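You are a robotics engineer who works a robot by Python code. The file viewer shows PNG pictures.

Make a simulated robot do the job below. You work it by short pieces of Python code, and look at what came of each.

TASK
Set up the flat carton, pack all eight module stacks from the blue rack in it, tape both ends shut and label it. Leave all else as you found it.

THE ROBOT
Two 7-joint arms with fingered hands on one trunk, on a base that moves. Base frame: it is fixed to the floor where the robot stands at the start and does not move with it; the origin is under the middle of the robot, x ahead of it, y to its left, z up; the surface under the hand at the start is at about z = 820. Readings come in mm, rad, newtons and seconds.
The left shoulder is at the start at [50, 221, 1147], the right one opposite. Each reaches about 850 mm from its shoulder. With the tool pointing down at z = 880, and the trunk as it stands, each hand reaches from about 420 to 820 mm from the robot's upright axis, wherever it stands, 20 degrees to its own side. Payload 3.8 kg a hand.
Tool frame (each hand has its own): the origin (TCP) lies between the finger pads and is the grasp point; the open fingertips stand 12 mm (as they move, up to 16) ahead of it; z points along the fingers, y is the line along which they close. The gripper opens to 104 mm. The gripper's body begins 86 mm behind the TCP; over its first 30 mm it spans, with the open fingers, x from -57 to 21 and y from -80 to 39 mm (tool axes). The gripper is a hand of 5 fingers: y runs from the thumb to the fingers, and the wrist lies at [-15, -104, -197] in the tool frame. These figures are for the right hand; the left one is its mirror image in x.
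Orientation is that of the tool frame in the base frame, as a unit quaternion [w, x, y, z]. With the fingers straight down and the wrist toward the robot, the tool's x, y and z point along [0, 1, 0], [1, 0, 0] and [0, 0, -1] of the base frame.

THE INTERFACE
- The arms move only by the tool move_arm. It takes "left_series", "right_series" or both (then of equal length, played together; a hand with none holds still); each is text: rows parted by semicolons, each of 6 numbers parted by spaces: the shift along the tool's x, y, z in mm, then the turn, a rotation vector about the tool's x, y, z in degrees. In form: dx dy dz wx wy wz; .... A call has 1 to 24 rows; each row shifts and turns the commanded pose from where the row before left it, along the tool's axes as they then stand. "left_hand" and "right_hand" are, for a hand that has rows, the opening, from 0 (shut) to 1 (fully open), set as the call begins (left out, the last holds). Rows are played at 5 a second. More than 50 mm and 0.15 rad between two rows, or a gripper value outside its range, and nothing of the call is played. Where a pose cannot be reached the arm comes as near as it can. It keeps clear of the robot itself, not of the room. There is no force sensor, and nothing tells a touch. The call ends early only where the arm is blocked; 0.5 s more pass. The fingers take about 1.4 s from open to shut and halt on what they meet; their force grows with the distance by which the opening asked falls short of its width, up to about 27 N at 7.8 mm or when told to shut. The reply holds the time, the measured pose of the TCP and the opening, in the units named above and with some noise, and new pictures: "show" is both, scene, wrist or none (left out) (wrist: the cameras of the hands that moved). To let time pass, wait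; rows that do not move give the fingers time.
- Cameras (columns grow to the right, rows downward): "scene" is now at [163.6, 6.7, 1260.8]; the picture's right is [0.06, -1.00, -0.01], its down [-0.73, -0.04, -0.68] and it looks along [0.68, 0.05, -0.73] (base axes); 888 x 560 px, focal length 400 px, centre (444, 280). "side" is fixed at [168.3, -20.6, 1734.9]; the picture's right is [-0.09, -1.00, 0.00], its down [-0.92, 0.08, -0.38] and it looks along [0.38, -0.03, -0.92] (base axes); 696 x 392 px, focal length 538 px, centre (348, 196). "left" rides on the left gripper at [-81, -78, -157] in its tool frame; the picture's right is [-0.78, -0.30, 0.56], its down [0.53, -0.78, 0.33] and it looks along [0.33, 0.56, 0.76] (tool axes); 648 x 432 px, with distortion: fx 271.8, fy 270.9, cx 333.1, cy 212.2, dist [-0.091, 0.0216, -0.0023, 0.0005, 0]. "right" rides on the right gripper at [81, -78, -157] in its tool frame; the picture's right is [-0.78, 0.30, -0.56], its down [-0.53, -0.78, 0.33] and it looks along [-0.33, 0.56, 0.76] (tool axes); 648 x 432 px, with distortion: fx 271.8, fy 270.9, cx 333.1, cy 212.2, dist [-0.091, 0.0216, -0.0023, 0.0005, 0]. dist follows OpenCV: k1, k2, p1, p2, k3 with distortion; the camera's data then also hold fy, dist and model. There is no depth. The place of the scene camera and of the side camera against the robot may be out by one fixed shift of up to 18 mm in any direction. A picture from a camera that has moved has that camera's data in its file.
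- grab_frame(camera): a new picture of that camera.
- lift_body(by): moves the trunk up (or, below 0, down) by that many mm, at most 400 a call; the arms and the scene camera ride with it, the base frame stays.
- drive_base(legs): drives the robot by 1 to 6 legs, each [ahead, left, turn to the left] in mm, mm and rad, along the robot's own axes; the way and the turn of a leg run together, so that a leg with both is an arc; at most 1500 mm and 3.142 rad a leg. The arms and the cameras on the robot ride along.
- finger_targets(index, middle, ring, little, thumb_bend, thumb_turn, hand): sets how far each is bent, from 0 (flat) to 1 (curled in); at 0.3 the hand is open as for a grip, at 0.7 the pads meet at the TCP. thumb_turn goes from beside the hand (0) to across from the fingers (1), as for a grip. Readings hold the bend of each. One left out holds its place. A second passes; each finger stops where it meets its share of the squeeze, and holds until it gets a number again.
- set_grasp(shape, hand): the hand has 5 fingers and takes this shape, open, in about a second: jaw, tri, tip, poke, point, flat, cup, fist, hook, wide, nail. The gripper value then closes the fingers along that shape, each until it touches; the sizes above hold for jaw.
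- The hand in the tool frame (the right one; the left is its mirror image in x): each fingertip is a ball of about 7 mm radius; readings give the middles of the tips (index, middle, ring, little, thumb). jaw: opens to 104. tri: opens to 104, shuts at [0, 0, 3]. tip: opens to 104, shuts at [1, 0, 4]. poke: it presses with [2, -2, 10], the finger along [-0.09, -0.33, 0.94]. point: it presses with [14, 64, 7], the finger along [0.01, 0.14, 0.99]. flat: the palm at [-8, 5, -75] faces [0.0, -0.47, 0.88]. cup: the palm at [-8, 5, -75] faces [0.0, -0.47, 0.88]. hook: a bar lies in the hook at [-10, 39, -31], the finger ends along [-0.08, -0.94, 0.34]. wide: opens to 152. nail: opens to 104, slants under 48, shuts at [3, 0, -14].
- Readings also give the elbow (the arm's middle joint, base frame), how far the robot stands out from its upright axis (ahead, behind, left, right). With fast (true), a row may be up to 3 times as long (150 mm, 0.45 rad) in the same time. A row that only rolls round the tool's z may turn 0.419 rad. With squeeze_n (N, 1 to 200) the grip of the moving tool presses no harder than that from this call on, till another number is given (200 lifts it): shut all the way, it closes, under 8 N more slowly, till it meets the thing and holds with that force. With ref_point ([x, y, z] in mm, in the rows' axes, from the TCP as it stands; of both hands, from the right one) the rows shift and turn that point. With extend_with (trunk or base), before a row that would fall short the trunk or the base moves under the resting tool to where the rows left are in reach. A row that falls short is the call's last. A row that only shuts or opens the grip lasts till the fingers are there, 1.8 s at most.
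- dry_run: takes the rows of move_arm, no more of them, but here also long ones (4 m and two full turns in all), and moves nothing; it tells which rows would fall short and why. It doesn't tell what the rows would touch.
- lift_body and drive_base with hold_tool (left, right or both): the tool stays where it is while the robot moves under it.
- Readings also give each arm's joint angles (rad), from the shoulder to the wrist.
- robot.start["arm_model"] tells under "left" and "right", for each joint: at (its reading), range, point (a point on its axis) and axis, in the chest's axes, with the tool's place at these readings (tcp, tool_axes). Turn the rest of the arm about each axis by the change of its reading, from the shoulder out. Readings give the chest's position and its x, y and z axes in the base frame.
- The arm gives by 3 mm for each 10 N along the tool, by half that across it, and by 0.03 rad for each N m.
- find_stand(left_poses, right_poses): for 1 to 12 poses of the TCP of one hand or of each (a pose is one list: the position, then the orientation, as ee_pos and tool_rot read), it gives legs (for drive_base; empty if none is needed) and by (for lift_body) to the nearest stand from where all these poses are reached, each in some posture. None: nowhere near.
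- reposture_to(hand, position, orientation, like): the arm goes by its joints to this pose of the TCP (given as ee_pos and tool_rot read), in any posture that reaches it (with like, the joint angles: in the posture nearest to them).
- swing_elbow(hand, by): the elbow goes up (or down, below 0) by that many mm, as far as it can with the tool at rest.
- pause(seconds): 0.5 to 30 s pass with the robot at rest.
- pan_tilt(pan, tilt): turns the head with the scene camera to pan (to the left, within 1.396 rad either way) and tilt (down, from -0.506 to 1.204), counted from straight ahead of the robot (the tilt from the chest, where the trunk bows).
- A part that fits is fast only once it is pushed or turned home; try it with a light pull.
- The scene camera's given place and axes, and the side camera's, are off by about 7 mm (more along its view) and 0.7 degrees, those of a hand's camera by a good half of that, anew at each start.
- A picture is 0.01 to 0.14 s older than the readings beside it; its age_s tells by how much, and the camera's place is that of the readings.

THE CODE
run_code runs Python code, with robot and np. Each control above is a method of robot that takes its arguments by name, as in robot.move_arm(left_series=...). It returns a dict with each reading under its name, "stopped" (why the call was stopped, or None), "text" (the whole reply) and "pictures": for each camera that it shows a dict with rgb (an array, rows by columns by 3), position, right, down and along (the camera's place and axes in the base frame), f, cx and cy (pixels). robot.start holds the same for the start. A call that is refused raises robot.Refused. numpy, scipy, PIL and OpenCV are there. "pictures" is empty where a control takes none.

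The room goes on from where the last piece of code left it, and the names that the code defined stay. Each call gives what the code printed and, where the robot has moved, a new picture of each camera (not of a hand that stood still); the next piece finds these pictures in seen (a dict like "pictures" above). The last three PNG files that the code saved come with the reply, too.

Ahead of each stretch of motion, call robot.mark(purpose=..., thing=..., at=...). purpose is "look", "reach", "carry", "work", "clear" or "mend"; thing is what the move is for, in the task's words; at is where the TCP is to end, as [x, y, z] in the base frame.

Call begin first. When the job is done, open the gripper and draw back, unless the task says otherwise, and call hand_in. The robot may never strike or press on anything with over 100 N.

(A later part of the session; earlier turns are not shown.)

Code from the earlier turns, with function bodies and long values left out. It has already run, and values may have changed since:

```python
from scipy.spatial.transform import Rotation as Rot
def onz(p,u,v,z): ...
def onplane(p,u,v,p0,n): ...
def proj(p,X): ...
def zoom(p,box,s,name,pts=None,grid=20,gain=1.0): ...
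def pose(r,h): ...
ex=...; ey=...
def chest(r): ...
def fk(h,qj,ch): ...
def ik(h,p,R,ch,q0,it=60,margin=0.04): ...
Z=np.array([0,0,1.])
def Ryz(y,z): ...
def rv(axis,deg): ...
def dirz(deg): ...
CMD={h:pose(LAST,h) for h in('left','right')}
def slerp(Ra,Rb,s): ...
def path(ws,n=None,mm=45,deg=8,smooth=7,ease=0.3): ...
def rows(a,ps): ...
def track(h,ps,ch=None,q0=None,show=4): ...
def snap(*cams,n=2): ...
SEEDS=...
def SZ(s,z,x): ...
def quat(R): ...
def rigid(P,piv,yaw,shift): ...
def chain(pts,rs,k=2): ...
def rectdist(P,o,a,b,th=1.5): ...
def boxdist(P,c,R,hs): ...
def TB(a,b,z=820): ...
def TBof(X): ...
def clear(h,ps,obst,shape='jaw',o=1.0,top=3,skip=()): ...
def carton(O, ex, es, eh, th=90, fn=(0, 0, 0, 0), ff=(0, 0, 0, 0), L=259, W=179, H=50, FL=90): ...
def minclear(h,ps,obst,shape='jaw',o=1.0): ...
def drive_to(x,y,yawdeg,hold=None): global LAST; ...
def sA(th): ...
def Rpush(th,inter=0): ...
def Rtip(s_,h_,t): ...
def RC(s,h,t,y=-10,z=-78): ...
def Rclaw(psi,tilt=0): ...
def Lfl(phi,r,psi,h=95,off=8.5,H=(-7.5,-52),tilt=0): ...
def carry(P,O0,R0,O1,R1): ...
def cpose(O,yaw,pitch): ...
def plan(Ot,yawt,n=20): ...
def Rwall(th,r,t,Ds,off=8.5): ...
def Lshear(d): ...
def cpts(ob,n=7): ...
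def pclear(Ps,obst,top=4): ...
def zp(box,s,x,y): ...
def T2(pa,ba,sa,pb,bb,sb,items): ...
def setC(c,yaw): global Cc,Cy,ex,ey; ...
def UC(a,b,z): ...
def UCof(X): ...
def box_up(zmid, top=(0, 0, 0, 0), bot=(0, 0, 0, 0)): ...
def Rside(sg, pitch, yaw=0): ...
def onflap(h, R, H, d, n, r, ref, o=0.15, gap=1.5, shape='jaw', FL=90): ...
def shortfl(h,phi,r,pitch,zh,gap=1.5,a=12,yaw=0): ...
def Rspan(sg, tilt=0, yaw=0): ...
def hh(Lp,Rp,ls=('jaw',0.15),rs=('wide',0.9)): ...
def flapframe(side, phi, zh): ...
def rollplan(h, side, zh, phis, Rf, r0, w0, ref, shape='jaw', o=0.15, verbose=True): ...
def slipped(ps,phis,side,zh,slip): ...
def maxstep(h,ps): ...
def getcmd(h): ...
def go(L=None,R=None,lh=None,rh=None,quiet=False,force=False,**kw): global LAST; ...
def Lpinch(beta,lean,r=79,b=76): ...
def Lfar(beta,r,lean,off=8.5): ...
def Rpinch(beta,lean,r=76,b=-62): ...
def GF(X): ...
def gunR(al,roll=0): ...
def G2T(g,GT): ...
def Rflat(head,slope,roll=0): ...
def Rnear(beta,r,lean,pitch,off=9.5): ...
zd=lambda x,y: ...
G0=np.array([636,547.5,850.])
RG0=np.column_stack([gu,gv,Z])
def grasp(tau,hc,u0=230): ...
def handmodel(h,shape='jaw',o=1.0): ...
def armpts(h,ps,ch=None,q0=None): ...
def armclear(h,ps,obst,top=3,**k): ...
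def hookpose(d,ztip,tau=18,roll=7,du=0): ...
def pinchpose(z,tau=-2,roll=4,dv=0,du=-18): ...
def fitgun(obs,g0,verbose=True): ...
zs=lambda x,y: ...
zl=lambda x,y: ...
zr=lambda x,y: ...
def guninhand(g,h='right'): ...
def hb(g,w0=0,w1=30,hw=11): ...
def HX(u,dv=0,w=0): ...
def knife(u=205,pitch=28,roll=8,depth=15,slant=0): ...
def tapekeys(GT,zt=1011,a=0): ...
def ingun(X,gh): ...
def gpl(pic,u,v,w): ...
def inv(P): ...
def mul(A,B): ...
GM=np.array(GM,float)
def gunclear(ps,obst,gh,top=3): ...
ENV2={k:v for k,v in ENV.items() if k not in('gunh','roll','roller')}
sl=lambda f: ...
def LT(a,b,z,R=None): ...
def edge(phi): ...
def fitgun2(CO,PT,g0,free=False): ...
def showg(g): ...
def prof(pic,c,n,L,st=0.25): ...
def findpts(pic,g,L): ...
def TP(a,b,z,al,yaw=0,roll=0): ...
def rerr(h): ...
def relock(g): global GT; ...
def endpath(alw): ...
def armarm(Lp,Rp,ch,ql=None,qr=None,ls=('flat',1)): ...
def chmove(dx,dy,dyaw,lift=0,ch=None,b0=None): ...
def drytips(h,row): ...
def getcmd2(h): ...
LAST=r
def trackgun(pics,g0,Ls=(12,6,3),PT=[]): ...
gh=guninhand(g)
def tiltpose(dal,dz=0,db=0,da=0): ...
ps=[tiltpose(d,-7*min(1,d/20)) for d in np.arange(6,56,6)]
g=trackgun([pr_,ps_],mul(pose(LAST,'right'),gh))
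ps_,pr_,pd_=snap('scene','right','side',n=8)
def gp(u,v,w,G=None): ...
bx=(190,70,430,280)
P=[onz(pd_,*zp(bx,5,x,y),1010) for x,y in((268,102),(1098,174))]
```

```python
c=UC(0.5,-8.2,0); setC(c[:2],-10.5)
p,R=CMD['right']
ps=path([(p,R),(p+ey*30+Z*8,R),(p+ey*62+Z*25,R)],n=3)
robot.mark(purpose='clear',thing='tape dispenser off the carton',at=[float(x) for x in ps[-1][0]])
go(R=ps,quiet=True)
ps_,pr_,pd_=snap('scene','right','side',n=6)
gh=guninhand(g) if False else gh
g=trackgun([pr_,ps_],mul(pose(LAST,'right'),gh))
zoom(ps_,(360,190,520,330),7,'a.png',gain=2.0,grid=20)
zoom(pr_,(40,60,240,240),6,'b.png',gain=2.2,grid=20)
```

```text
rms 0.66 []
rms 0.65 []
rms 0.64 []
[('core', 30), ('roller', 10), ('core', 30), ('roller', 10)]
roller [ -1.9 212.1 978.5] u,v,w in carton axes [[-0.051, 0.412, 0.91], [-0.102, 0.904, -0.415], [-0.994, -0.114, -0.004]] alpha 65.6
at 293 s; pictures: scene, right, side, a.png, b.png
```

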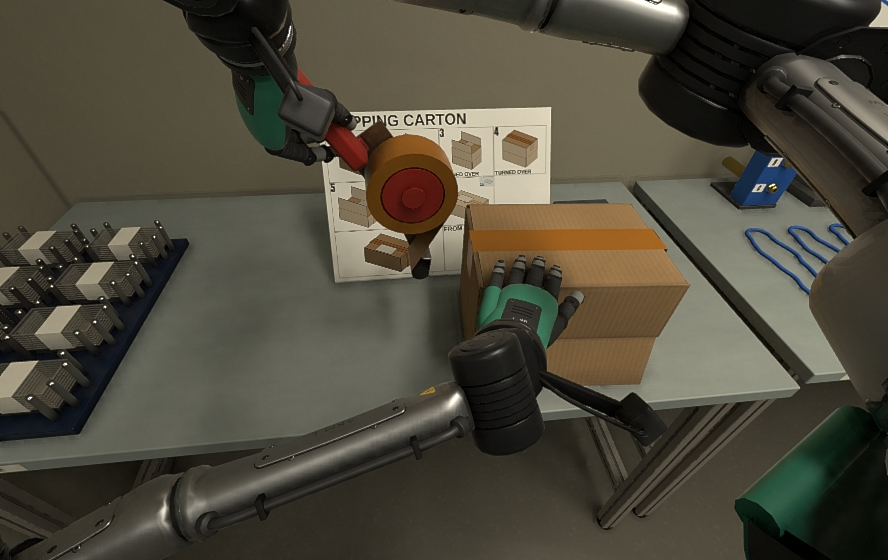

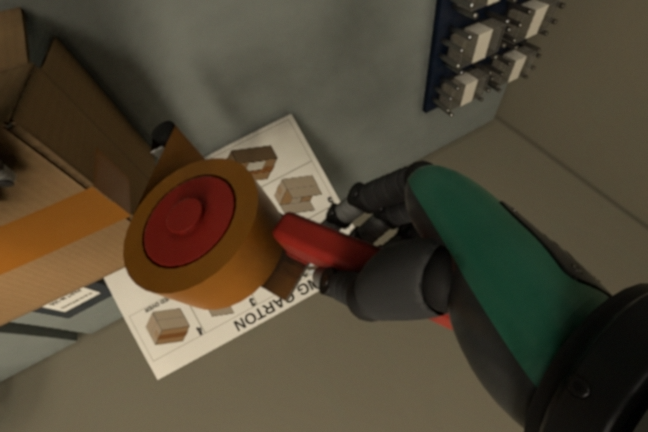

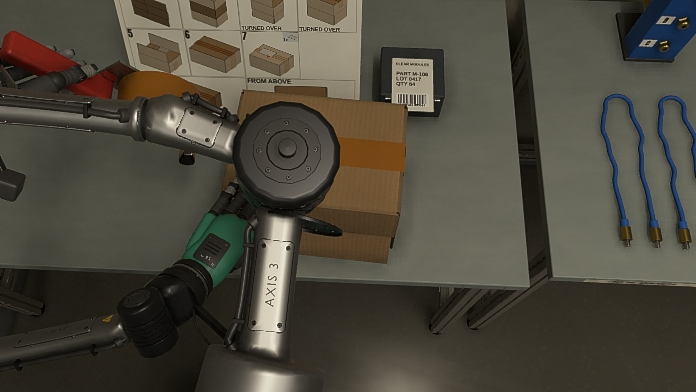

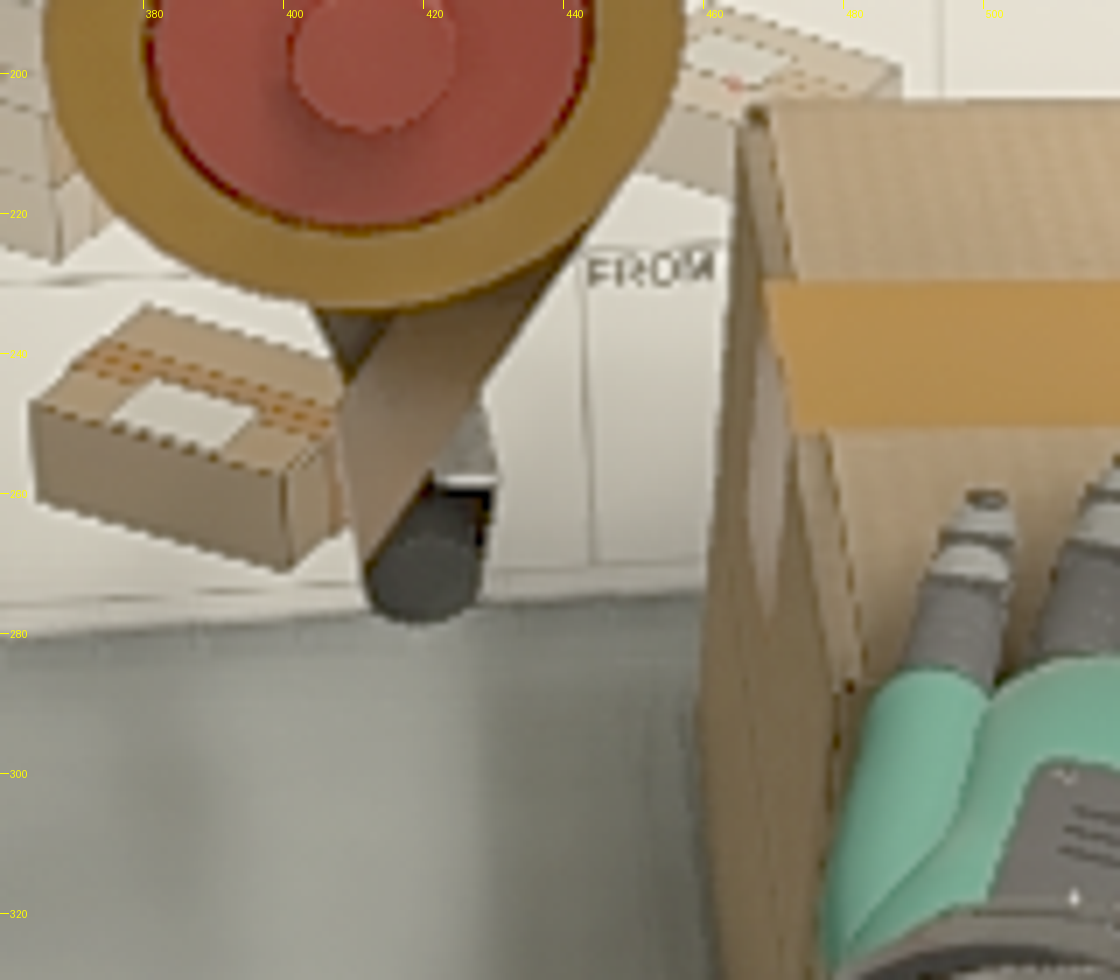

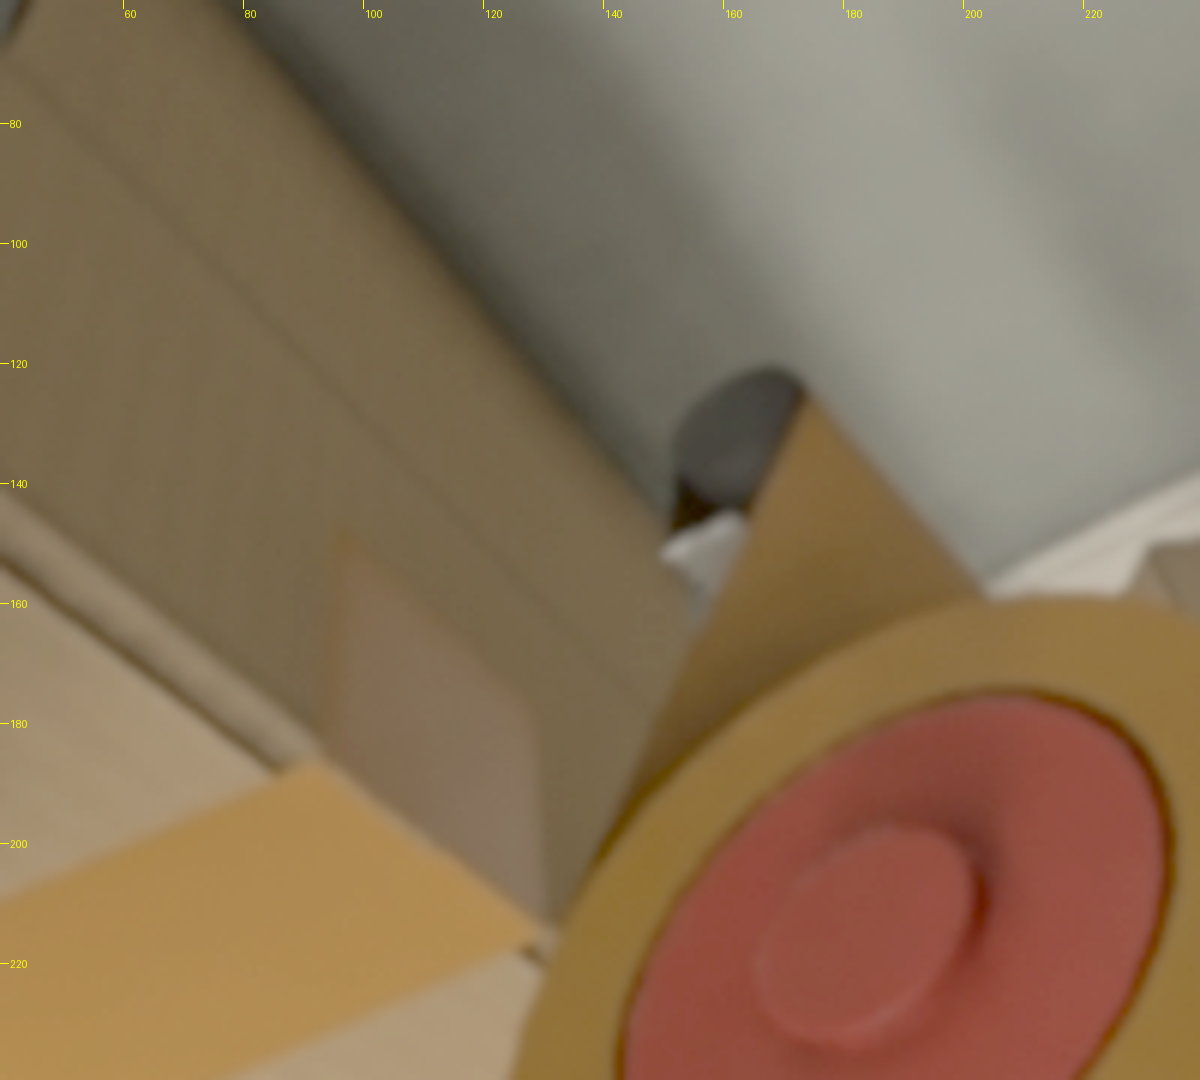

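```python
bx=(40,60,240,240)
for x,y in((340,522),(535,712),(320,755),(550,925)): print(UCof(onplane(pr_,*zp(bx,6,x,y),UC(0,134,0),ey)))
zoom(ps_,(310,100,560,290),5,'a.png',gain=1.0,grid=0)
zoom(pd_,(110,0,370,130),5,'b.png',gain=1.3,grid=0)
gh=guninhand(g); print(gh)
print(G0,RG0)
print({k:v for k,v in ENV2.items()})
```

```text
[-17.3 134.  939.3]
[ 32.  134.  942.1]
[ -18.6  134.  1002.2]
[  32.3  134.  1000.3]
(array([149.3,  86. , 122.3]), array([[-0.7, -0.2,  0.7],
       [-0.4,  0.9, -0.2],
       [-0.6, -0.4, -0.7]]))
[636.  547.5 850. ] [[ 0.  1.  0.]
 [-1.  0.  0.]
 [ 0. -0.  1.]]
{'table': ('box', array([757.3, 291.7, 805. ]), array([[ 1. ,  0.1,  0. ],
       [-0.1,  1. ,  0. ],
       [ 0. ,  0. ,  1. ]]), array([319., 675.,  15.])), 'table2': ('box', array([  590. , -1012.6,   805. ]), array([[ 1. ,  0.1,  0. ],
       [-0.1,  1. ,  0. ],
       [ 0. ,  0. ,  1. ]]), array([299., 600.,  15.])), 'sign': ('rect', array([689. , -70.1, 825.3]), array([ 54.4, 417.4,  -1.4]), array([162.5, -17.1, 255.5])), 'disp': ('box', array([ 763.7, -176.9,  858. ]), array([[ 1. ,  0.1,  0. ],
       [-0.1,  1. ,  0. ],
       [ 0. ,  0. ,  1. ]]), array([75., 60., 38.])), 'rack': ('box', array([748.1, 817.2, 855. ]), array([[ 1. ,  0.1,  0. ],
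       [-0.1,  1. ,  0. ],
       [ 0. ,  0. ,  1. ]]), array([210., 150.,  35.])), 'label': ('rect', array([ 679., -128.,  896.]), array([ -9., -77.,   0.]), array([113., -16.,   0.]))}
at 293 s; pictures: a.png, b.png
```

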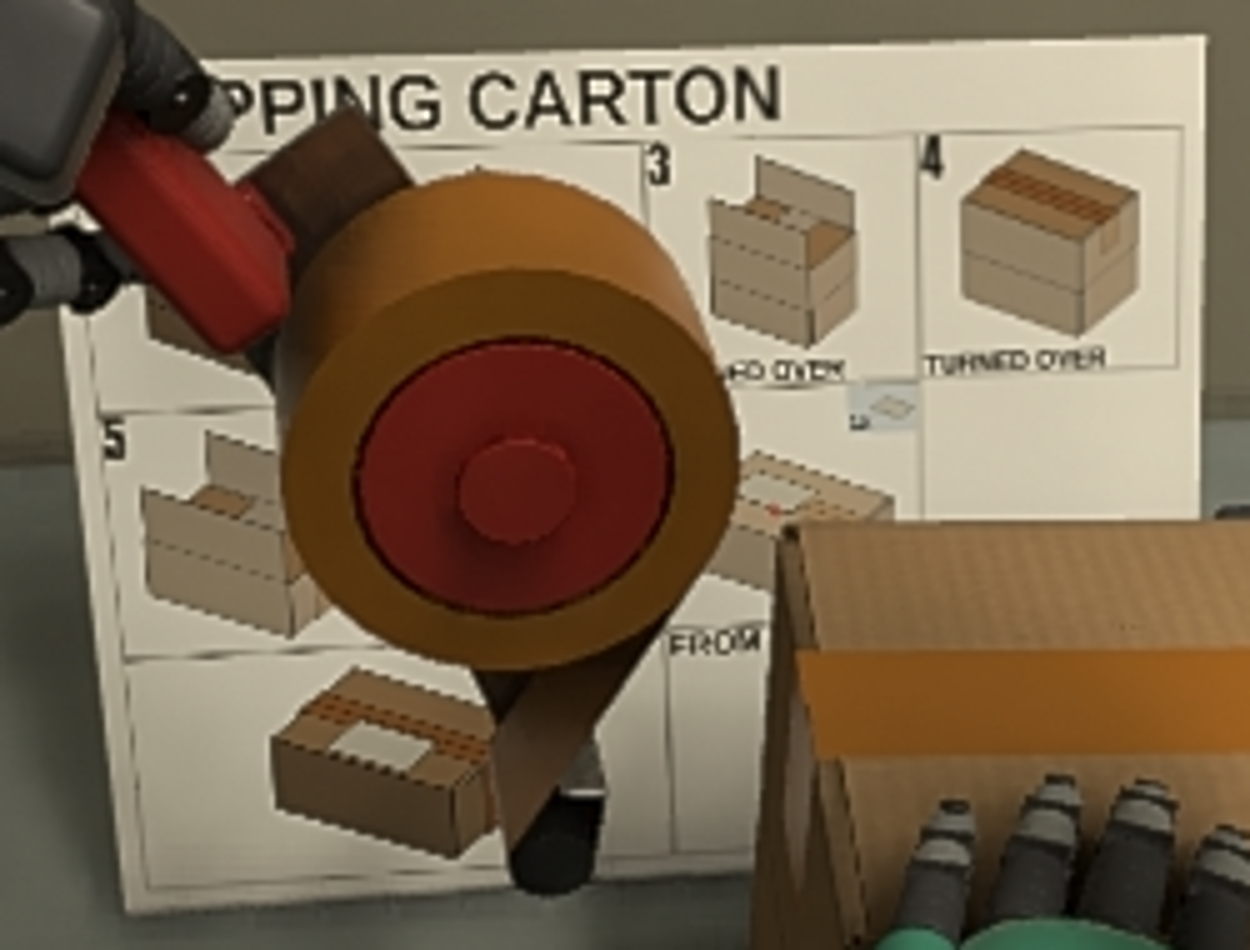

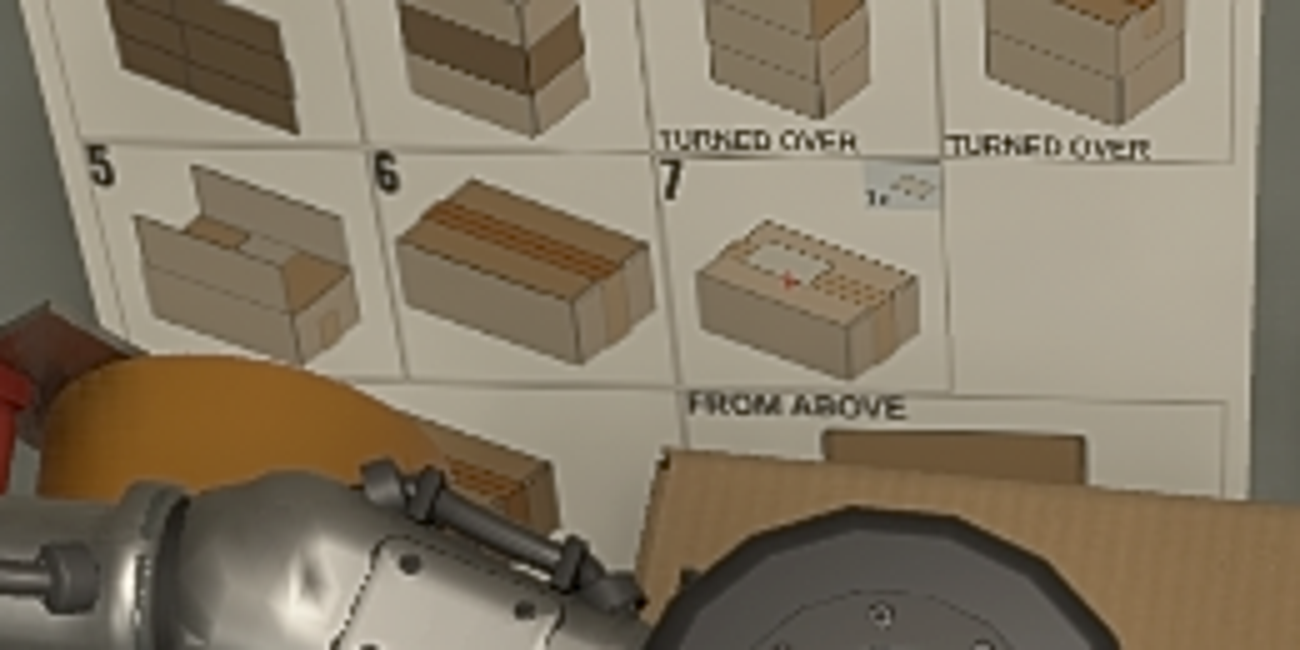

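```python
def armarm2(Lp,Rp,ch=None,ql=None,qr=None,ls=('jaw',1),rs=('jaw',0.3),gun=None):
    ch=ch or chest(LAST)
    AL=armpts('left',Lp,ch=ch,q0=ql); AR=armpts('right',Rp,ch=ch,q0=qr)
    SL,NL=handmodel('left',*ls); SR,NR=handmodel('right',*rs); best=(1e9,)
    for i in range(max(len(Lp),len(Rp))):
        il=min(i,len(Lp)-1); ir=min(i,len(Rp)-1); a=Lp[il]; b=Rp[ir]
        A=np.vstack([AL[il],np.c_[a[0]+SL[:,:3]@a[1].T,SL[:,3]]]); NA=['arm%d'%k for k in range(len(AL[il]))]+list(NL)
        B=[AR[ir],np.c_[b[0]+SR[:,:3]@b[1].T,SR[:,3]]]; NB=['arm%d'%k for k in range(len(AR[ir]))]+list(NR)
        if gun is not None:
            G=mul(b,gun); B.append(np.c_[G[0]+GM[:,:3]@G[1].T,GM[:,3]]); NB+=['gun']*len(GM)
        B=np.vstack(B)
        d=np.linalg.norm(A[:,None,:3]-B[None,:,:3],axis=2)-A[:,3][:,None]-B[:,3][None]; j=np.unravel_index(d.argmin(),d.shape)
        if d[j]<best[0]: best=(round(float(d[j])),NA[j[0]],NB[j[1]],i)
    print('arm-arm',best)
def Gflat(x,y,psi,dz=0,raise_=0):
    u,v=dirz(psi); R=rv(v,-raise_)@np.column_stack([u,v,Z]); return (np.array([x,y,850+dz]),R)
kn=knife(206,37,2,10); print('recipe',kn[0],kn[1].round(2)); cur=inv(gh); print('now',cur[0],cur[1].round(2), np.degrees(Rot.from_matrix(cur[1]@kn[1].T).as_rotvec()))
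BXc={'carton':('box',UC(0,0,916),np.column_stack([ex,ey,Z]).T,np.array([100,135,96.]))}
for psi,x,y in((-160,790,570),(-140,760,590),(-125,720,590)):
    Pd=mul(Gflat(x,y,psi,45,6),inv(gh))
    ps=path([CMD['right'],Pd])
    print(psi,len(ps),np.degrees(Rot.from_matrix(Pd[1]@CMD['right'][1].T).as_rotvec())); print(track('right',ps,show=3)[1:])
    gunclear(ps,{**ENV2,**BXc},gh); clear('right',ps,{**ENV2,**BXc},'jaw',0.3)
```

```text
recipe [200.2  -3.6  -8. ] [[-0.8 -0.1 -0.6]
 [-0.1  1.  -0.1]
 [ 0.6  0.  -0.8]]
now [211. -11.  -6.] [[-0.7 -0.4 -0.6]
 [-0.2  0.9 -0.4]
 [ 0.7 -0.1 -0.7]] [-12.4   5.1  13.6]
-160 26 [ 120.   -11.5 -131.7]
right 0 [ 599.   292.8 1166.4] [1.82, 0.58, -1.5, 1.74, 1.03, -1.7, -0.49] e 0 0 elb [ 395.   33. 1282.] wr [ 462.  352. 1333.]
right 3 [ 598.   314.6 1140.5] [1.78, 0.53, -1.51, 1.68, 1.0, -1.66, -0.18] e 0 0 elb [ 400.   50. 1272.] wr [ 470.  368. 1316.]
right 6 [ 596.7  340.2 1110.2] [1.72, 0.48, -1.5, 1.62, 0.96, -1.63, 0.18] e 0 0 elb [ 403.   64. 1258.] wr [ 477.  383. 1295.]
right 9 [ 595.3  368.2 1077. ] [1.65, 0.44, -1.49, 1.58, 0.89, -1.6, 0.58] e 0 0 elb [ 405.   76. 1239.] wr [ 481.  395. 1268.]
right 12 [ 593.9  397.4 1042.4] [1.56, 0.41, -1.47, 1.56, 0.8, -1.57, 1.01] e 0 0 elb [ 405.   86. 1214.] wr [ 480.  406. 1235.]
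right 15 [ 592.5  426.7 1007.8] [1.46, 0.37, -1.45, 1.54, 0.69, -1.55, 1.44] e 0 0 elb [ 402.   96. 1186.] wr [ 474.  417. 1197.]
right 18 [591.1 454.7 974.6] [1.34, 0.31, -1.43, 1.51, 0.56, -1.53, 1.85] e 0 0 elb [ 395.  110. 1154.] wr [ 463.  432. 1156.]
right 21 [589.9 480.3 944.4] [1.23, 0.24, -1.39, 1.44, 0.42, -1.52, 2.22] e 0 0 elb [ 382.  128. 1122.] wr [ 450.  450. 1117.]
right 24 [588.8 502.1 918.5] [1.11, 0.15, -1.34, 1.35, 0.28, -1.5, 2.51] e 0 0 elb [ 364.  150. 1091.] wr [ 439.  470. 1081.]
right 25 [588.5 508.4 911. ] [1.07, 0.12, -1.32, 1.32, 0.23, -1.5, 2.59] e 0 0 elb [ 357.  157. 1083.] wr [ 435.  477. 1071.]
(np.float64(0.004482258347306085), np.float64(0.31127175079192915))
gun clear: [((44, 0, 12), 'table'), ((45, 43, 25), 'rack'), ((47, 37, 0), 'carton')]
right clear: [((62, 'lit', 25), 'table'), ((153, 'thumb', 25), 'rack'), ((190, 'ring', 21), 'sign')]
-140 24 [ 111.3    8.9 -119.8]
right 0 [ 599.1  291.9 1165.7] [1.82, 0.58, -1.5, 1.73, 1.04, -1.7, -0.49] e 0 0 elb [ 395.   33. 1281.] wr [ 463.  351. 1334.]
right 3 [ 598.3  311.  1137.3] [1.77, 0.54, -1.49, 1.66, 1.04, -1.65, -0.2] e 0 0 elb [ 399.   46. 1271.] wr [ 478.  362. 1319.]
right 6 [ 597.3  333.5 1103.9] [1.71, 0.51, -1.48, 1.61, 1.03, -1.6, 0.13] e 0 0 elb [ 402.   54. 1254.] wr [ 492.  368. 1298.]
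right 9 [ 596.2  358.  1067.5] [1.62, 0.51, -1.45, 1.58, 0.99, -1.52, 0.51] e 0 0 elb [ 403.   55. 1232.] wr [ 502.  367. 1270.]
right 12 [ 595.2  383.3 1029.8] [1.51, 0.52, -1.42, 1.6, 0.91, -1.44, 0.92] e 0 0 elb [ 401.   52. 1205.] wr [ 504.  363. 1233.]
right 15 [594.1 408.2 992.8] [1.39, 0.53, -1.39, 1.62, 0.79, -1.35, 1.33] e 0 0 elb [ 396.   48. 1173.] wr [ 497.  361. 1189.]
right 18 [593.1 431.5 958.2] [1.26, 0.51, -1.36, 1.63, 0.63, -1.29, 1.74] e 0 0 elb [ 387.   49. 1138.] wr [ 484.  364. 1142.]
right 21 [592.2 451.8 927.9] [1.12, 0.47, -1.32, 1.61, 0.45, -1.24, 2.09] e 0 0 elb [ 374.   58. 1103.] wr [ 468.  373. 1097.]
right 23 [591.7 463.2 911. ] [1.03, 0.43, -1.28, 1.58, 0.34, -1.23, 2.28] e 0 0 elb [ 363.   66. 1081.] wr [ 459.  381. 1071.]
(np.float64(0.0021384164788053332), np.float64(0.31174968971167893))
gun clear: [((39, 0, 12), 'table'), ((47, 37, 0), 'carton'), ((56, 3, 19), 'rack')]
right clear: [((62, 'lit', 23), 'table'), ((159, 'ring', 23), 'sign'), ((184, 'thumb', 5), 'carton')]
-125 22 [ 103.8   22.2 -110. ]
right 0 [ 599.   291.1 1165. ] [1.81, 0.59, -1.5, 1.73, 1.05, -1.69, -0.5] e 0 0 elb [ 395.   32. 1281.] wr [ 465.  350. 1334.]
right 3 [ 597.9  307.6 1133.5] [1.76, 0.55, -1.48, 1.65, 1.08, -1.65, -0.22] e 0 0 elb [ 399.   42. 1269.] wr [ 484.  356. 1320.]
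right 6 [ 596.7  327.  1096.4] [1.69, 0.55, -1.45, 1.6, 1.09, -1.57, 0.1] e 0 0 elb [ 401.   44. 1250.] wr [ 504.  353. 1298.]
right 9 [ 595.3  348.1 1056.1] [1.59, 0.57, -1.42, 1.59, 1.07, -1.46, 0.46] e 0 0 elb [ 400.   37. 1224.] wr [ 518.  342. 1266.]
right 12 [ 593.9  369.5 1015.1] [1.46, 0.62, -1.38, 1.62, 1.01, -1.32, 0.85] e 0 0 elb [ 395.   24. 1193.] wr [ 522.  326. 1222.]
right 15 [592.5 390.2 975.6] [1.31, 0.65, -1.34, 1.66, 0.89, -1.18, 1.25] e 0 0 elb [ 385.   11. 1160.] wr [ 514.  313. 1171.]
right 18 [591.3 408.7 940.1] [1.16, 0.66, -1.3, 1.68, 0.72, -1.06, 1.64] e 0 0 elb [ 371.    5. 1125.] wr [ 500.  308. 1118.]
right 21 [590.3 424.  911. ] [1.01, 0.63, -1.25, 1.68, 0.52, -0.99, 1.97] e 0 0 elb [ 355.    7. 1091.] wr [ 483.  310. 1071.]
(np.float64(0.002110690285801708), np.float64(0.31214717003351833))
gun clear: [((37, 0, 12), 'table'), ((46, 37, 0), 'carton'), ((67, 2, 20), 'rack')]
right clear: [((62, 'lit', 21), 'table'), ((131, 'wrist', 21), 'carton'), ((140, 'ring', 21), 'sign')]
at 293 s; pictures: none, as the robot has not moved
```

```python
print(SEEDS)
def Rflip(sg,th):
    t=np.radians(th); wd=-ex*np.cos(t)+Z*np.sin(t); return Ryz(-wd,-sg*ey)
def chat(x,y,yawdeg,lift=0):
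    bx,by,bh=LAST['robot x, y, heading']; return chmove(x-bx,y-by,yawdeg-np.degrees(bh),lift)
for D in(420,480,540):
  for lift in(0,-80,-160):
    b=UC(-D,20,0); ch=chat(b[0],b[1],Cy,lift)
    for th0 in(-60,-40):
        out=[]
        for h,sg in(('left',1),('right',-1)):
            ps=[(UC(0,sg*140+40*f,958+45*min(1,4*f)-132*max(0,(f-.6)/.4)),Rflip(sg,th0+180*f)) for f in np.linspace(0,1,19)]
            bq=None
            for s in([0.6,0.5,-0.5,1.5,0,0,0],[0.6,0.5,-0.5,1.5,1.5,1,0],[0.6,0.5,-0.5,1.5,-1.5,-1,0],[0.6,0.5,-0.5,1.5,1.5,-1,-2],[0.6,0.5,-0.5,1.5,-1.5,1,2]):
                q,ep,er,_=ik(h,*ps[0],ch,s,it=80)
                if ep>2: continue
                q1,w,m=track(h,ps,ch=ch,q0=q,show=0)
                if bq is None or (w<1,m)>(bq[0]<1,bq[1]): bq=(round(w,1),round(m,2),q.round(2).tolist(),q1.round(2).tolist())
            out.append(bq)
        print(D,lift,th0,out[0],'|',out[1][:2] if out[1] else None)
```

```text
[[0.6, 0.7, -0.5, 1.7, 0.8, -1.2, 1.5], [0.6, 0.7, -0.5, 1.7, 0, -1.2, 0], [0.6, 0.7, -0.5, 1.7, 0, -1, -1.5], [0.3, 1.4, -0.2, 1.8, 1.4, -1, 1], [0.6, 0.7, -0.5, 1.7, -1.5, 1, 1.5], [0.6, 0.7, -0.5, 1.7, 1.5, 1, -1.5]]
420 0 -60 (np.float64(0.0), np.float64(0.34), [0.1, 0.34, -0.11, 1.34, 2.55, -1.37, -1.33], [0.63, 0.86, -0.86, 1.33, 2.05, -1.48, 1.95]) | (np.float64(0.0), np.float64(0.3))
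420 0 -40 (np.float64(0.0), np.float64(0.29), [-0.03, 0.38, -0.09, 1.53, 2.49, -1.11, -1.0], [0.74, 0.74, -0.93, 1.1, 2.13, -1.71, 2.15]) | (np.float64(0.0), np.float64(0.35))
420 -80 -60 (np.float64(0.0), np.float64(0.32), [0.05, 0.39, -0.06, 1.63, 2.54, -1.19, -1.16], [0.64, 0.95, -0.74, 1.53, 2.09, -1.53, 2.13]) | (np.float64(0.0), np.float64(0.29))
420 -80 -40 (np.float64(0.0), np.float64(0.28), [-0.06, 0.45, -0.04, 1.79, 2.46, -0.95, -0.81], [0.75, 0.86, -0.83, 1.33, 2.2, -1.73, 2.35]) | (np.float64(0.0), np.float64(0.32))
420 -160 -60 (np.float64(0.1), np.float64(0.04), [0.47, 1.11, -0.82, 1.84, -2.73, -0.96, -1.75], [-0.82, 2.53, 0.12, 1.65, -2.82, -1.25, 1.38]) | (np.float64(0.6), np.float64(0.04))
420 -160 -40 (np.float64(34.3), np.float64(0.04), [-0.04, 0.52, 0.01, 1.99, -0.73, 0.81, 2.55], [0.61, 0.7, -0.34, 1.48, 2.03, -1.96, 2.67]) | (np.float64(32.6), np.float64(0.04))
480 0 -60 (np.float64(0.0), np.float64(0.38), [0.34, 0.29, -0.14, 1.06, 2.51, -1.43, -1.34], [0.84, 0.68, -0.94, 0.98, 2.03, -1.58, 1.87]) | (np.float64(0.0), np.float64(0.34))
480 0 -40 (np.float64(0.0), np.float64(0.15), [0.19, 0.33, -0.12, 1.3, 2.45, -1.15, -0.98], [0.97, 0.49, -1.02, 0.59, 2.08, -1.85, 2.0]) | (np.float64(0.0), np.float64(0.24))
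480 -80 -60 (np.float64(0.0), np.float64(0.39), [0.27, 0.34, -0.1, 1.38, 2.5, -1.25, -1.15], [0.89, 0.81, -0.92, 1.21, 2.11, -1.6, 2.05]) | (np.float64(0.0), np.float64(0.34))
480 -80 -40 (np.float64(0.0), np.float64(0.18), [0.16, 0.4, -0.09, 1.57, 2.42, -0.99, -0.79], [0.99, 0.68, -0.99, 0.95, 2.2, -1.82, 2.25]) | (np.float64(0.0), np.float64(0.26))
480 -160 -60 (np.float64(0.0), np.float64(0.37), [0.29, 0.39, -0.07, 1.6, 2.48, -1.09, -0.97], [0.99, 0.89, -0.91, 1.35, 2.19, -1.63, 2.21]) | (np.float64(0.0), np.float64(0.36))
480 -160 -40 (np.float64(0.0), np.float64(0.18), [0.19, 0.48, -0.07, 1.77, 2.37, -0.85, -0.58], [1.07, 0.78, -0.98, 1.13, 2.3, -1.83, 2.43]) | (np.float64(0.0), np.float64(0.26))
540 0 -60 (np.float64(1.0), np.float64(0.23), [0.66, 0.21, -0.15, 0.59, 2.45, -1.57, -1.41], [1.1, 0.33, -0.91, 0.26, 1.86, -1.75, 1.62]) | (np.float64(0.0), np.float64(0.33))
540 0 -40 (np.float64(37.6), np.float64(0.16), [0.44, 0.27, -0.13, 0.98, 2.4, -1.24, -1.0], [0.77, 0.71, -0.71, 1.21, 1.93, -1.85, 2.39]) | (np.float64(29.1), np.float64(0.04))
540 -80 -60 (np.float64(0.0), np.float64(0.28), [0.52, 0.28, -0.13, 1.06, 2.46, -1.33, -1.18], [1.09, 0.57, -0.97, 0.75, 2.04, -1.73, 1.92]) | (np.float64(0.0), np.float64(0.36))
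540 -80 -40 (np.float64(28.7), np.float64(0.04), [0.38, 0.35, -0.14, 1.3, -0.76, 1.06, 2.34], [1.29, 0.28, -1.43, 0.11, 2.4, -1.97, 1.93]) | (np.float64(0.2), np.float64(0.04))
540 -160 -60 (np.float64(0.0), np.float64(0.26), [0.51, 0.32, -0.1, 1.31, 2.44, -1.17, -0.99], [1.17, 0.67, -0.98, 0.95, 2.13, -1.75, 2.1]) | (np.float64(0.0), np.float64(0.34))
540 -160 -40 (np.float64(0.1), np.float64(0.04), [0.41, 0.41, -0.13, 1.51, 2.33, -0.92, -0.59], [1.32, 0.5, -1.22, 0.56, 2.34, -1.97, 2.22]) | (np.float64(0.0), np.float64(0.1))
at 293 s; pictures: none, as the robot has not moved
```

```python
def gunobs(G):
    return {'gunH':('box',G[0]+G[1]@np.array([230,0,0.]),G[1],np.array([63,19,16.])),'gunR':('box',G[0]+G[1]@np.array([110,-44,0.]),G[1],np.array([54,54,30.])),'gunN':('box',G[0]+G[1]@np.array([85,-8,0.]),G[1],np.array([97,22,30.]))}
Gp=Gflat(830,612,-140)
EG={**ENV2,**gunobs(Gp)}
print(TBof(UC(0,0,900)))
def flipposes(sg,half=141,z0=963,th0=-41,da=-28,db=45,n=None):
    ws=[]
    zend=820+(1012-z0)
    for f in np.linspace(0,1,37):
        phi=180*f; s=f*f*(3-2*f)
        # lowest point of the carton (bottom of flaps / corners) under the clamp point
        pts=np.array([[-113,820-z0],[95,820-z0],[-94,1012-z0],[94,1012-z0]])
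        c,s_=np.cos(np.radians(phi)),np.sin(np.radians(phi))
        low=(-pts[:,0]*s_+pts[:,1]*c).min()
        ws.append((phi,820-low,da*s,db*s))
    return ws
for w in flipposes(1)[::3]: print(np.round(w))
b=UC(-470,25,0); chF=chat(b[0],b[1],Cy,-40); print(b)
```

```text
[[152.1 362.6 900. ]]
[  0. 963.  -0.   0.]
[ 15. 983.  -1.   1.]
[ 30. 991.  -2.   3.]
[ 45. 988.  -4.   7.]
[ 60. 974.  -7.  12.]
[ 75. 949. -11.  17.]
[ 90. 915. -14.  22.]
[105. 923. -17.  28.]
[120. 926. -21.  33.]
[135. 921. -24.  38.]
[150. 909. -26.  42.]
[165. 892. -27.  44.]
[180. 869. -28.  45.]
[ 94.4 113.3   0. ]
at 293 s; pictures: none, as the robot has not moved
```

```python
def flipplan(half=141,z0=963,th0=-41,da=-28,db=45,zend=872,nphi=12):
    out={}
    for h,sg in(('left',1),('right',-1)):
        ps=[(UC(0,sg*half,z0+8),Rflip(sg,th0))]
        for phi in np.linspace(0,180,nphi+1)[1:]:
            f=phi/180; s=f*f*(3-2*f); z=np.interp(phi,[0,15,30,50,90,135,165,180],[z0+8,z0+36,z0+43,z0+42,z0+15,z0-22,zend+40,zend+18])
            ps.append((UC(da*s,sg*half+db*s,z),Rflip(sg,th0+phi)))
        ps+=[(UC(da,sg*half+db,z),Rflip(sg,th0+180)) for z in(zend+7,zend)]
        out[h]=ps
    return out
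F=flipplan(); QF={}
for h,sg in(('left',1),('right',-1)):
    pre=[(UC(0,sg*(141+d),963),Rflip(sg,-41)) for d in(40,0)]
    post=[(F[h][-1][0]+ey*sg*d+Z*d/3,F[h][-1][1]) for d in(15,40)]
    ps=pre+F[h]+post
    q,ep,er,_=ik(h,*ps[0],chF,[0.3,0.3,-0.14,1.2,2.5,-1.3,-1.2],it=80); QF[h]=q
    print(track(h,ps,ch=chF,q0=q,show=4)[1:])
    clear(h,ps,EG,'jaw',0.45,top=4); armclear(h,ps,EG,ch=chF,q0=q)
Pd=mul(Gflat(830,612,-140,40,6),inv(gh))
psR=path([CMD['right'],(CMD['right'][0]*.5+Pd[0]*.5+Z*40,slerp(CMD['right'][1],Pd[1],.5)),Pd],smooth=25)
print(track('right',psR,show=4)[1:]); gunclear(psR,{**ENV2,**BXc},gh); clear('right',psR,{**ENV2,**BXc},'jaw',0.3); armclear('right',psR,{**ENV2,**BXc})
gunclear([mul(Gp,inv(gh))],ENV2,gh)
```

```text
left 0 [585. 181. 963.] [0.14, 0.42, -0.04, 1.45, 2.47, -1.13, -0.87] e 0 0 elb [230. 431. 927.] wr [553. 388. 883.]
left 4 [ 576.3  145.4 1006. ] [0.03, 0.64, -0.14, 1.86, 2.23, -0.64, -0.1] e 0 0 elb [213. 490. 955.] wr [514. 357. 971.]
left 8 [568.  166.4 978. ] [0.42, 1.22, -0.63, 1.96, 2.05, -0.63, 1.27] e 0 0 elb [ 270.  578. 1090.] wr [ 525.  375. 1047.]
left 12 [559.8 187.4 926.5] [0.75, 1.0, -0.85, 1.55, 2.11, -1.4, 2.0] e 0 0 elb [ 327.  533. 1068.] wr [ 615.  378. 1030.]
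left 16 [558.4 191.  872. ] [0.85, 0.77, -0.98, 1.11, 2.2, -1.73, 2.2] e 0 0 elb [ 363.  476. 1043.] wr [662. 373. 952.]
left 18 [565.6 230.4 885.3] [0.87, 0.82, -0.98, 1.07, 2.21, -1.8, 2.16] e 0 0 elb [ 362.  488. 1054.] wr [669. 412. 965.]
(np.float64(0.004702112710247276), np.float64(0.2025044609410478))
left clear: [((5, 'wrist', 0), 'table'), ((8, 'wrist', 0), 'gunH'), ((24, 'cam', 16), 'sign'), ((58, 'wrist', 18), 'gunN')]
left arm clear: [((13, 9, 0), 'table'), ((16, 9, 0), 'gunH'), ((66, 9, 18), 'gunN')]
right 0 [ 519.  -174.9  963. ] [0.15, 0.48, 0.02, 1.37, 2.51, -1.23, -0.86] e 0 0 elb [ 108. -252.  936.] wr [ 415. -356.  883.]
right 4 [ 524.9 -131.9 1006. ] [-0.01, 0.67, -0.03, 1.82, 2.29, -0.75, -0.12] e 0 0 elb [  62. -289.  960.] wr [ 391. -308.  971.]
right 8 [ 516.6 -110.9  978. ] [0.35, 1.22, -0.56, 1.96, 2.05, -0.65, 1.27] e 0 0 elb [  89. -384. 1088.] wr [ 402. -290. 1047.]
right 12 [508.4 -89.9 926.5] [0.73, 0.95, -0.84, 1.6, 2.06, -1.36, 2.07] e 0 0 elb [ 171. -355. 1058.] wr [ 492. -288. 1030.]
right 16 [507.  -86.2 872. ] [0.83, 0.73, -0.97, 1.18, 2.17, -1.66, 2.27] e 0 0 elb [ 221. -315. 1034.] wr [ 539. -293.  952.]
right 18 [ 499.7 -125.6  885.3] [0.84, 0.79, -0.95, 1.16, 2.2, -1.73, 2.24] e 0 0 elb [ 212. -328. 1045.] wr [ 532. -332.  965.]
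(np.float64(0.00532250712852713), np.float64(0.2806174604767684))
right clear: [((5, 'wrist', 1), 'table'), ((12, 'wrist', 0), 'table2'), ((74, 'cam', 16), 'disp'), ((77, 'cam', 14), 'label')]
right arm clear: [((13, 9, 1), 'table'), ((19, 9, 0), 'table2'), ((116, 9, 16), 'label')]
right 0 [ 601.2  292.6 1168. ] [1.82, 0.58, -1.5, 1.72, 1.05, -1.69, -0.5] e 0 0 elb [ 395.   34. 1282.] wr [ 465.  351. 1336.]
right 4 [ 610.5  322.2 1140.1] [1.77, 0.5, -1.48, 1.57, 1.05, -1.63, -0.14] e 0 0 elb [ 401.   58. 1271.] wr [ 495.  368. 1326.]
right 8 [ 621.6  357.5 1106.7] [1.69, 0.44, -1.44, 1.44, 1.04, -1.54, 0.29] e 0 0 elb [ 404.   74. 1252.] wr [ 524.  376. 1307.]
right 12 [ 633.5  395.4 1062.4] [1.58, 0.43, -1.39, 1.38, 0.96, -1.42, 0.79] e 0 0 elb [ 405.   79. 1221.] wr [ 542.  376. 1266.]
right 16 [645.1 432.4 998.5] [1.4, 0.41, -1.36, 1.36, 0.8, -1.26, 1.34] e 0 0 elb [ 400.   82. 1175.] wr [ 544.  378. 1191.]
right 20 [655.4 465.2 941. ] [1.23, 0.35, -1.32, 1.29, 0.59, -1.13, 1.84] e 0 0 elb [ 386.   96. 1127.] wr [ 537.  389. 1115.]
right 23 [661.7 485.2 906. ] [1.12, 0.27, -1.27, 1.2, 0.42, -1.05, 2.15] e 0 0 elb [ 372.  115. 1097.] wr [ 529.  403. 1066.]
(np.float64(0.0021035906866252994), np.float64(0.31282786206088664))
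gun clear: [((30, 2, 21), 'rack'), ((40, 61, 23), 'table'), ((48, 37, 0), 'carton')]
right clear: [((57, 'lit', 23), 'table'), ((116, 'ring', 23), 'sign'), ((173, 'thumb', 23), 'rack')]
right arm clear: [((27, 3, 23), 'carton'), ((196, 9, 23), 'table'), ((266, 9, 23), 'sign')]
gun clear: [((-2, 67, 0), 'table'), ((32, 0, 0), 'rack'), ((129, 89, 0), 'sign')]
at 293 s; pictures: none, as the robot has not moved
```

```python
BXc={'carton':('box',UC(0,0,916),np.column_stack([ex,ey,Z]),np.array([98,135,96.]))}
Gp=Gflat(838,606,-149); EG={**ENV2,**gunobs(Gp)}
F=flipplan(z0=965,th0=-38,zend=869)
h,sg='left',1
ps=[(UC(0,sg*(141+d),965),Rflip(sg,-38)) for d in(40,0)]+F[h]
clear(h,ps,EG,'jaw',0.45,top=4); print(track(h,ps,ch=chF,q0=QF[h],show=0)[1:])
Pd=mul(Gflat(838,606,-149,40,6),inv(gh))
bx_,by_,bh_=LAST['robot x, y, heading']; f_,l_=dirz(np.degrees(bh_)); B_=np.array([bx_,by_,0])
Lr=(B_+f_*420+l_*230+Z*1050, rv(Z,np.degrees(bh_)-Cy)@Rflip(1,-15))
p,R=CMD['left']; d_=rv(Z,-25)@ex
wl=[(p,R),(p+Z*28-d_*10,R),(p+Z*45-d_*60+ey*110,slerp(R,Lr[1],.15)),Lr]
wr=[CMD['right'],(CMD['right'][0]*.5+Pd[0]*.5+Z*55,slerp(CMD['right'][1],Pd[1],.5)),Pd]
psR=path(wr,smooth=25,n=24); psL=path(wl,n=17); psL+= [psL[-1]]*(24-len(psL))
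print(maxstep('left',psL),maxstep('right',psR))
print(track('left',psL,show=4)[1:]); print(track('right',psR,show=6)[1:])
gunclear(psR,{**ENV2,**BXc},gh); armclear('right',psR+[mul(Gp,inv(gh))],{**ENV2,**BXc}); clear('left',psL[1:],{**ENV2,**BXc},'flat')
armarm2(psL,psR,ls=('flat',1),gun=gh); print(LAST['right_elbow'],LAST['left_elbow'])
print(robot.dry_run(left_series=rows(CMD['left'],psL),right_series=rows(CMD['right'],psR))['text'])
```

```text
left clear: [((10, 'cam', 16), 'table'), ((15, 'wrist', 0), 'gunH'), ((19, 'cam', 16), 'sign'), ((88, 'wrist', 16), 'gunN')]
(np.float64(0.004742308171716926), np.float64(0.24963314860185304))
(np.float64(36.5), np.float64(7.0)) (np.float64(20.7), np.float64(8.2))
left 0 [421.2 121.8 978.3] [1.08, -0.05, -1.52, 1.8, 0.21, -1.18, 1.01] e 0 0 elb [ 240.  544. 1081.] wr [ 288.  221. 1128.]
left 4 [400.8 247.8 999.9] [1.0, 0.47, -1.39, 2.22, 0.28, -0.99, 1.06] e 0 0 elb [ 174.  682. 1074.] wr [ 270.  373. 1131.]
left 8 [ 387.4  389.6 1018.2] [0.81, 1.11, -1.21, 2.32, 0.51, -0.25, 1.2] e 0 0 elb [  28.  789. 1126.] wr [ 257.  554. 1095.]
left 12 [ 375.2  526.1 1035.9] [1.04, 1.44, -1.54, 2.1, 0.58, 0.49, 1.58] e 0 0 elb [ -37.  808. 1195.] wr [ 238.  702. 1046.]
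left 16 [ 365.5  634.8 1050. ] [0.98, 1.49, -1.56, 1.83, 0.64, 0.9, 1.91] e 0 0 elb [ -50.  807. 1199.] wr [ 218.  798. 1008.]
left 20 [ 365.5  634.8 1050. ] [0.96, 1.49, -1.54, 1.83, 0.64, 0.9, 1.92] e 0 0 elb [ -50.  807. 1199.] wr [ 218.  798. 1008.]
left 23 [ 365.5  634.8 1050. ] [0.94, 1.49, -1.52, 1.83, 0.64, 0.9, 1.92] e 0 0 elb [ -51.  806. 1199.] wr [ 218.  798. 1008.]
(np.float64(0.013696080684028798), np.float64(0.1769620241600558))
right 0 [ 600.9  293.3 1168.9] [1.82, 0.58, -1.5, 1.72, 1.04, -1.7, -0.5] e 0 0 elb [ 395.   35. 1283.] wr [ 465.  352. 1336.]
right 6 [ 613.3  345.1 1131.9] [1.75, 0.45, -1.46, 1.5, 1.02, -1.61, 0.12] e 0 0 elb [ 403.   73. 1267.] wr [ 503.  382. 1323.]
right 12 [ 628.2  407.3 1075.8] [1.6, 0.38, -1.41, 1.39, 0.91, -1.48, 0.91] e 0 0 elb [ 406.   93. 1228.] wr [ 526.  396. 1274.]
right 18 [642.5 467.5 973.8] [1.34, 0.3, -1.38, 1.32, 0.62, -1.3, 1.78] e 0 0 elb [ 394.  113. 1154.] wr [ 521.  417. 1154.]
right 23 [651.9 507.1 906. ] [1.14, 0.15, -1.31, 1.13, 0.34, -1.18, 2.34] e 0 0 elb [ 368.  151. 1100.] wr [ 508.  447. 1066.]
(np.float64(0.002441290971688117), np.float64(0.3113395624653761))
gun clear: [((26, 43, 23), 'rack'), ((40, 61, 23), 'table'), ((61, 42, 0), 'carton')]
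right arm clear: [((66, 3, 23), 'carton'), ((117, 9, 24), 'table'), ((226, 9, 24), 'rack')]
left clear: [((24, 'mid', 0), 'carton'), ((143, 'lit', 15), 'rack'), ((195, 'lit', 22), 'table')]
arm-arm (38, 'ring', 'gun', 5)
[393.7, 30.8, 1285.9] [237.7, 536.6, 1078.5]
every row is in reach
left fingertips at the last pose, as now bent (base frame): [[446.0, 683.0, 1085.0], [462.0, 682.0, 1067.0], [459.0, 686.0, 1043.0], [440.0, 695.0, 1016.0], [396.0, 693.0, 1104.0]]
right fingertips at the last pose, as now bent (base frame): [[680.0, 502.0, 904.0], [659.0, 496.0, 892.0], [640.0, 488.0, 891.0], [625.0, 473.0, 900.0], [649.0, 515.0, 907.0]]
at 293 s; pictures: scene, side
```

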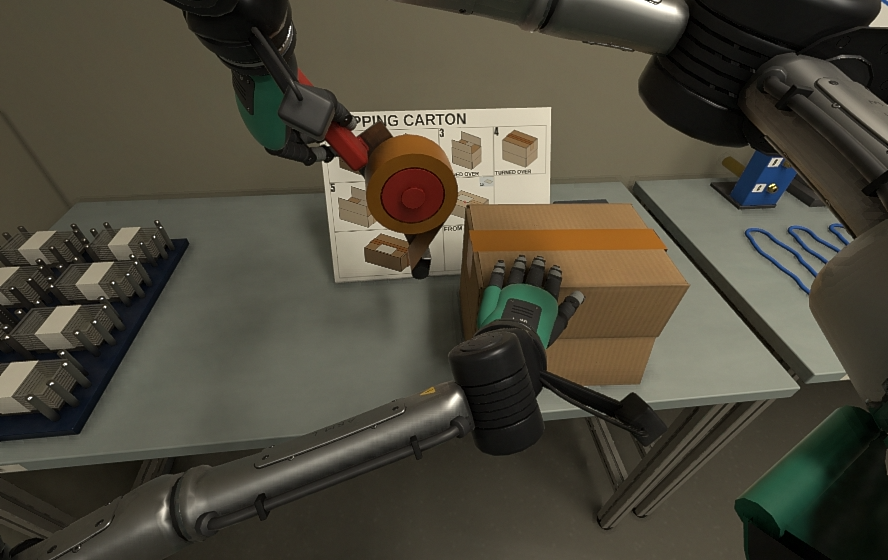

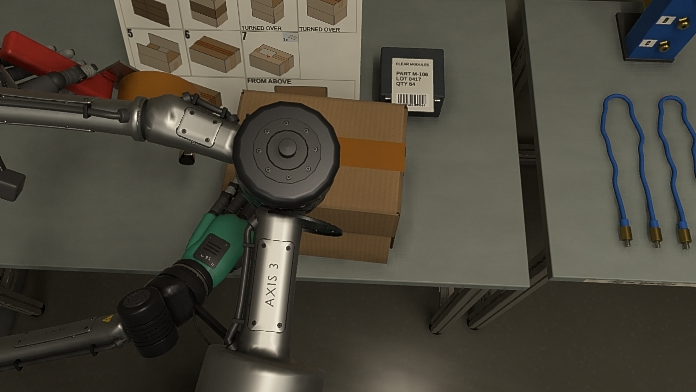

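```python
def jpath(h,qs,ch=None,n=None,mm=45,deg=8):
    ch=ch or chest(LAST); qs=[np.array(q,float) for q in qs]
    from scipy.interpolate import PchipInterpolator
    t=np.r_[0,np.cumsum([np.linalg.norm(b-a)+1e-3 for a,b in zip(qs[:-1],qs[1:])])]; I=PchipInterpolator(t,np.array(qs))
    return [fk(h,I(x),ch)[:2] for x in np.linspace(0,t[-1],30)]
def tie(ws,A,B):
    # bend a list of poses so that it begins at A and ends at B
    n=len(ws)-1; d0=A[0]-ws[0][0]; d1=B[0]-ws[-1][0]; r0=Rot.from_matrix(A[1]@ws[0][1].T).as_rotvec(); r1=Rot.from_matrix(B[1]@ws[-1][1].T).as_rotvec()
    return [(p+d0*(1-i/n)+d1*i/n,Rot.from_rotvec(r0*(1-i/n)+r1*i/n).as_matrix()@R) for i,(p,R) in enumerate(ws)]
ch=chest(LAST)
Lr=(B_+f_*450+l_*235+Z*1040, rv(Z,np.degrees(bh_)-Cy)@Rflip(1,-20))
qT,ep,er,_=ik('left',*Lr,ch,[0.14,0.42,-0.04,1.45,2.47,-1.13,-0.87],it=80); print(qT.round(2),ep,er)
p,R=CMD['left']
W1=(p+Z*30-d_*12,R); W2=(p+Z*50-d_*55+ey*100,R)
q1=ik('left',*W2,ch,LAST['left_joint angles'])[0]
ws=tie(jpath('left',[q1,qT]),W2,Lr)
psL=path([CMD['left'],W1]+ws); print(len(psL),maxstep('left',psL)); print(track('left',psL,show=2)[1:])
clear('left',psL[1:],{**ENV2,**BXc},'flat')
```

```text
[-0.1  0.7  0.1  1.7  2.5 -1.  -0.4] 0.04278307567309358 0.009400204847327157
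21 (np.float64(37.9), np.float64(7.7))
left 0 [420.  122.3 980.2] [1.09, -0.05, -1.52, 1.8, 0.22, -1.19, 1.0] e 0 0 elb [ 240.  544. 1082.] wr [ 286.  221. 1130.]
left 2 [409.9 182.6 996.1] [1.1, 0.15, -1.48, 2.02, 0.27, -1.21, 0.97] e 0 0 elb [ 230.  602. 1086.] wr [ 276.  281. 1146.]
left 4 [ 402.4  248.2 1001. ] [1.11, 0.38, -1.41, 2.17, 0.42, -1.16, 0.93] e 0 0 elb [ 204.  664. 1095.] wr [ 278.  349. 1157.]
left 6 [401.8 268.4 986.8] [1.1, 0.46, -1.33, 2.1, 0.74, -1.05, 0.85] e 0 0 elb [ 190.  685. 1098.] wr [ 316.  387. 1156.]
left 8 [399.2 293.8 981.5] [1.05, 0.58, -1.26, 2.03, 1.09, -0.9, 0.69] e 0 0 elb [ 165.  711. 1097.] wr [ 348.  441. 1142.]
left 10 [399.6 329.7 986. ] [0.96, 0.71, -1.17, 1.96, 1.51, -0.77, 0.42] e 0 0 elb [ 128.  735. 1091.] wr [ 367.  510. 1115.]
left 12 [404.3 381.2 997.1] [0.77, 0.82, -1.0, 1.89, 1.94, -0.73, 0.08] e 0 0 elb [  82.  750. 1078.] wr [ 367.  586. 1080.]
left 14 [ 409.5  448.2 1009.8] [0.52, 0.89, -0.74, 1.82, 2.29, -0.77, -0.21] e 0 0 elb [  32.  754. 1063.] wr [ 348.  660. 1045.]
left 16 [ 409.5  522.8 1021.5] [0.26, 0.9, -0.45, 1.76, 2.52, -0.83, -0.39] e 0 0 elb [ -12.  748. 1050.] wr [ 315.  726. 1017.]
left 18 [ 403.2  590.8 1031.3] [0.06, 0.86, -0.18, 1.71, 2.61, -0.89, -0.47] e 0 0 elb [ -44.  734. 1036.] wr [ 281.  775. 1000.]
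left 20 [ 392.9  647.9 1040. ] [-0.06, 0.77, 0.03, 1.67, 2.62, -0.94, -0.47] e 0 0 elb [ -64.  715. 1021.] wr [249. 812. 990.]
(np.float64(0.01056086447605556), np.float64(0.23903978849980323))
left clear: [((26, 'mid', 0), 'carton'), ((122, 'lit', 18), 'rack'), ((151, 'lit', 10), 'table')]
at 293 s; pictures: none, as the robot has not moved
```

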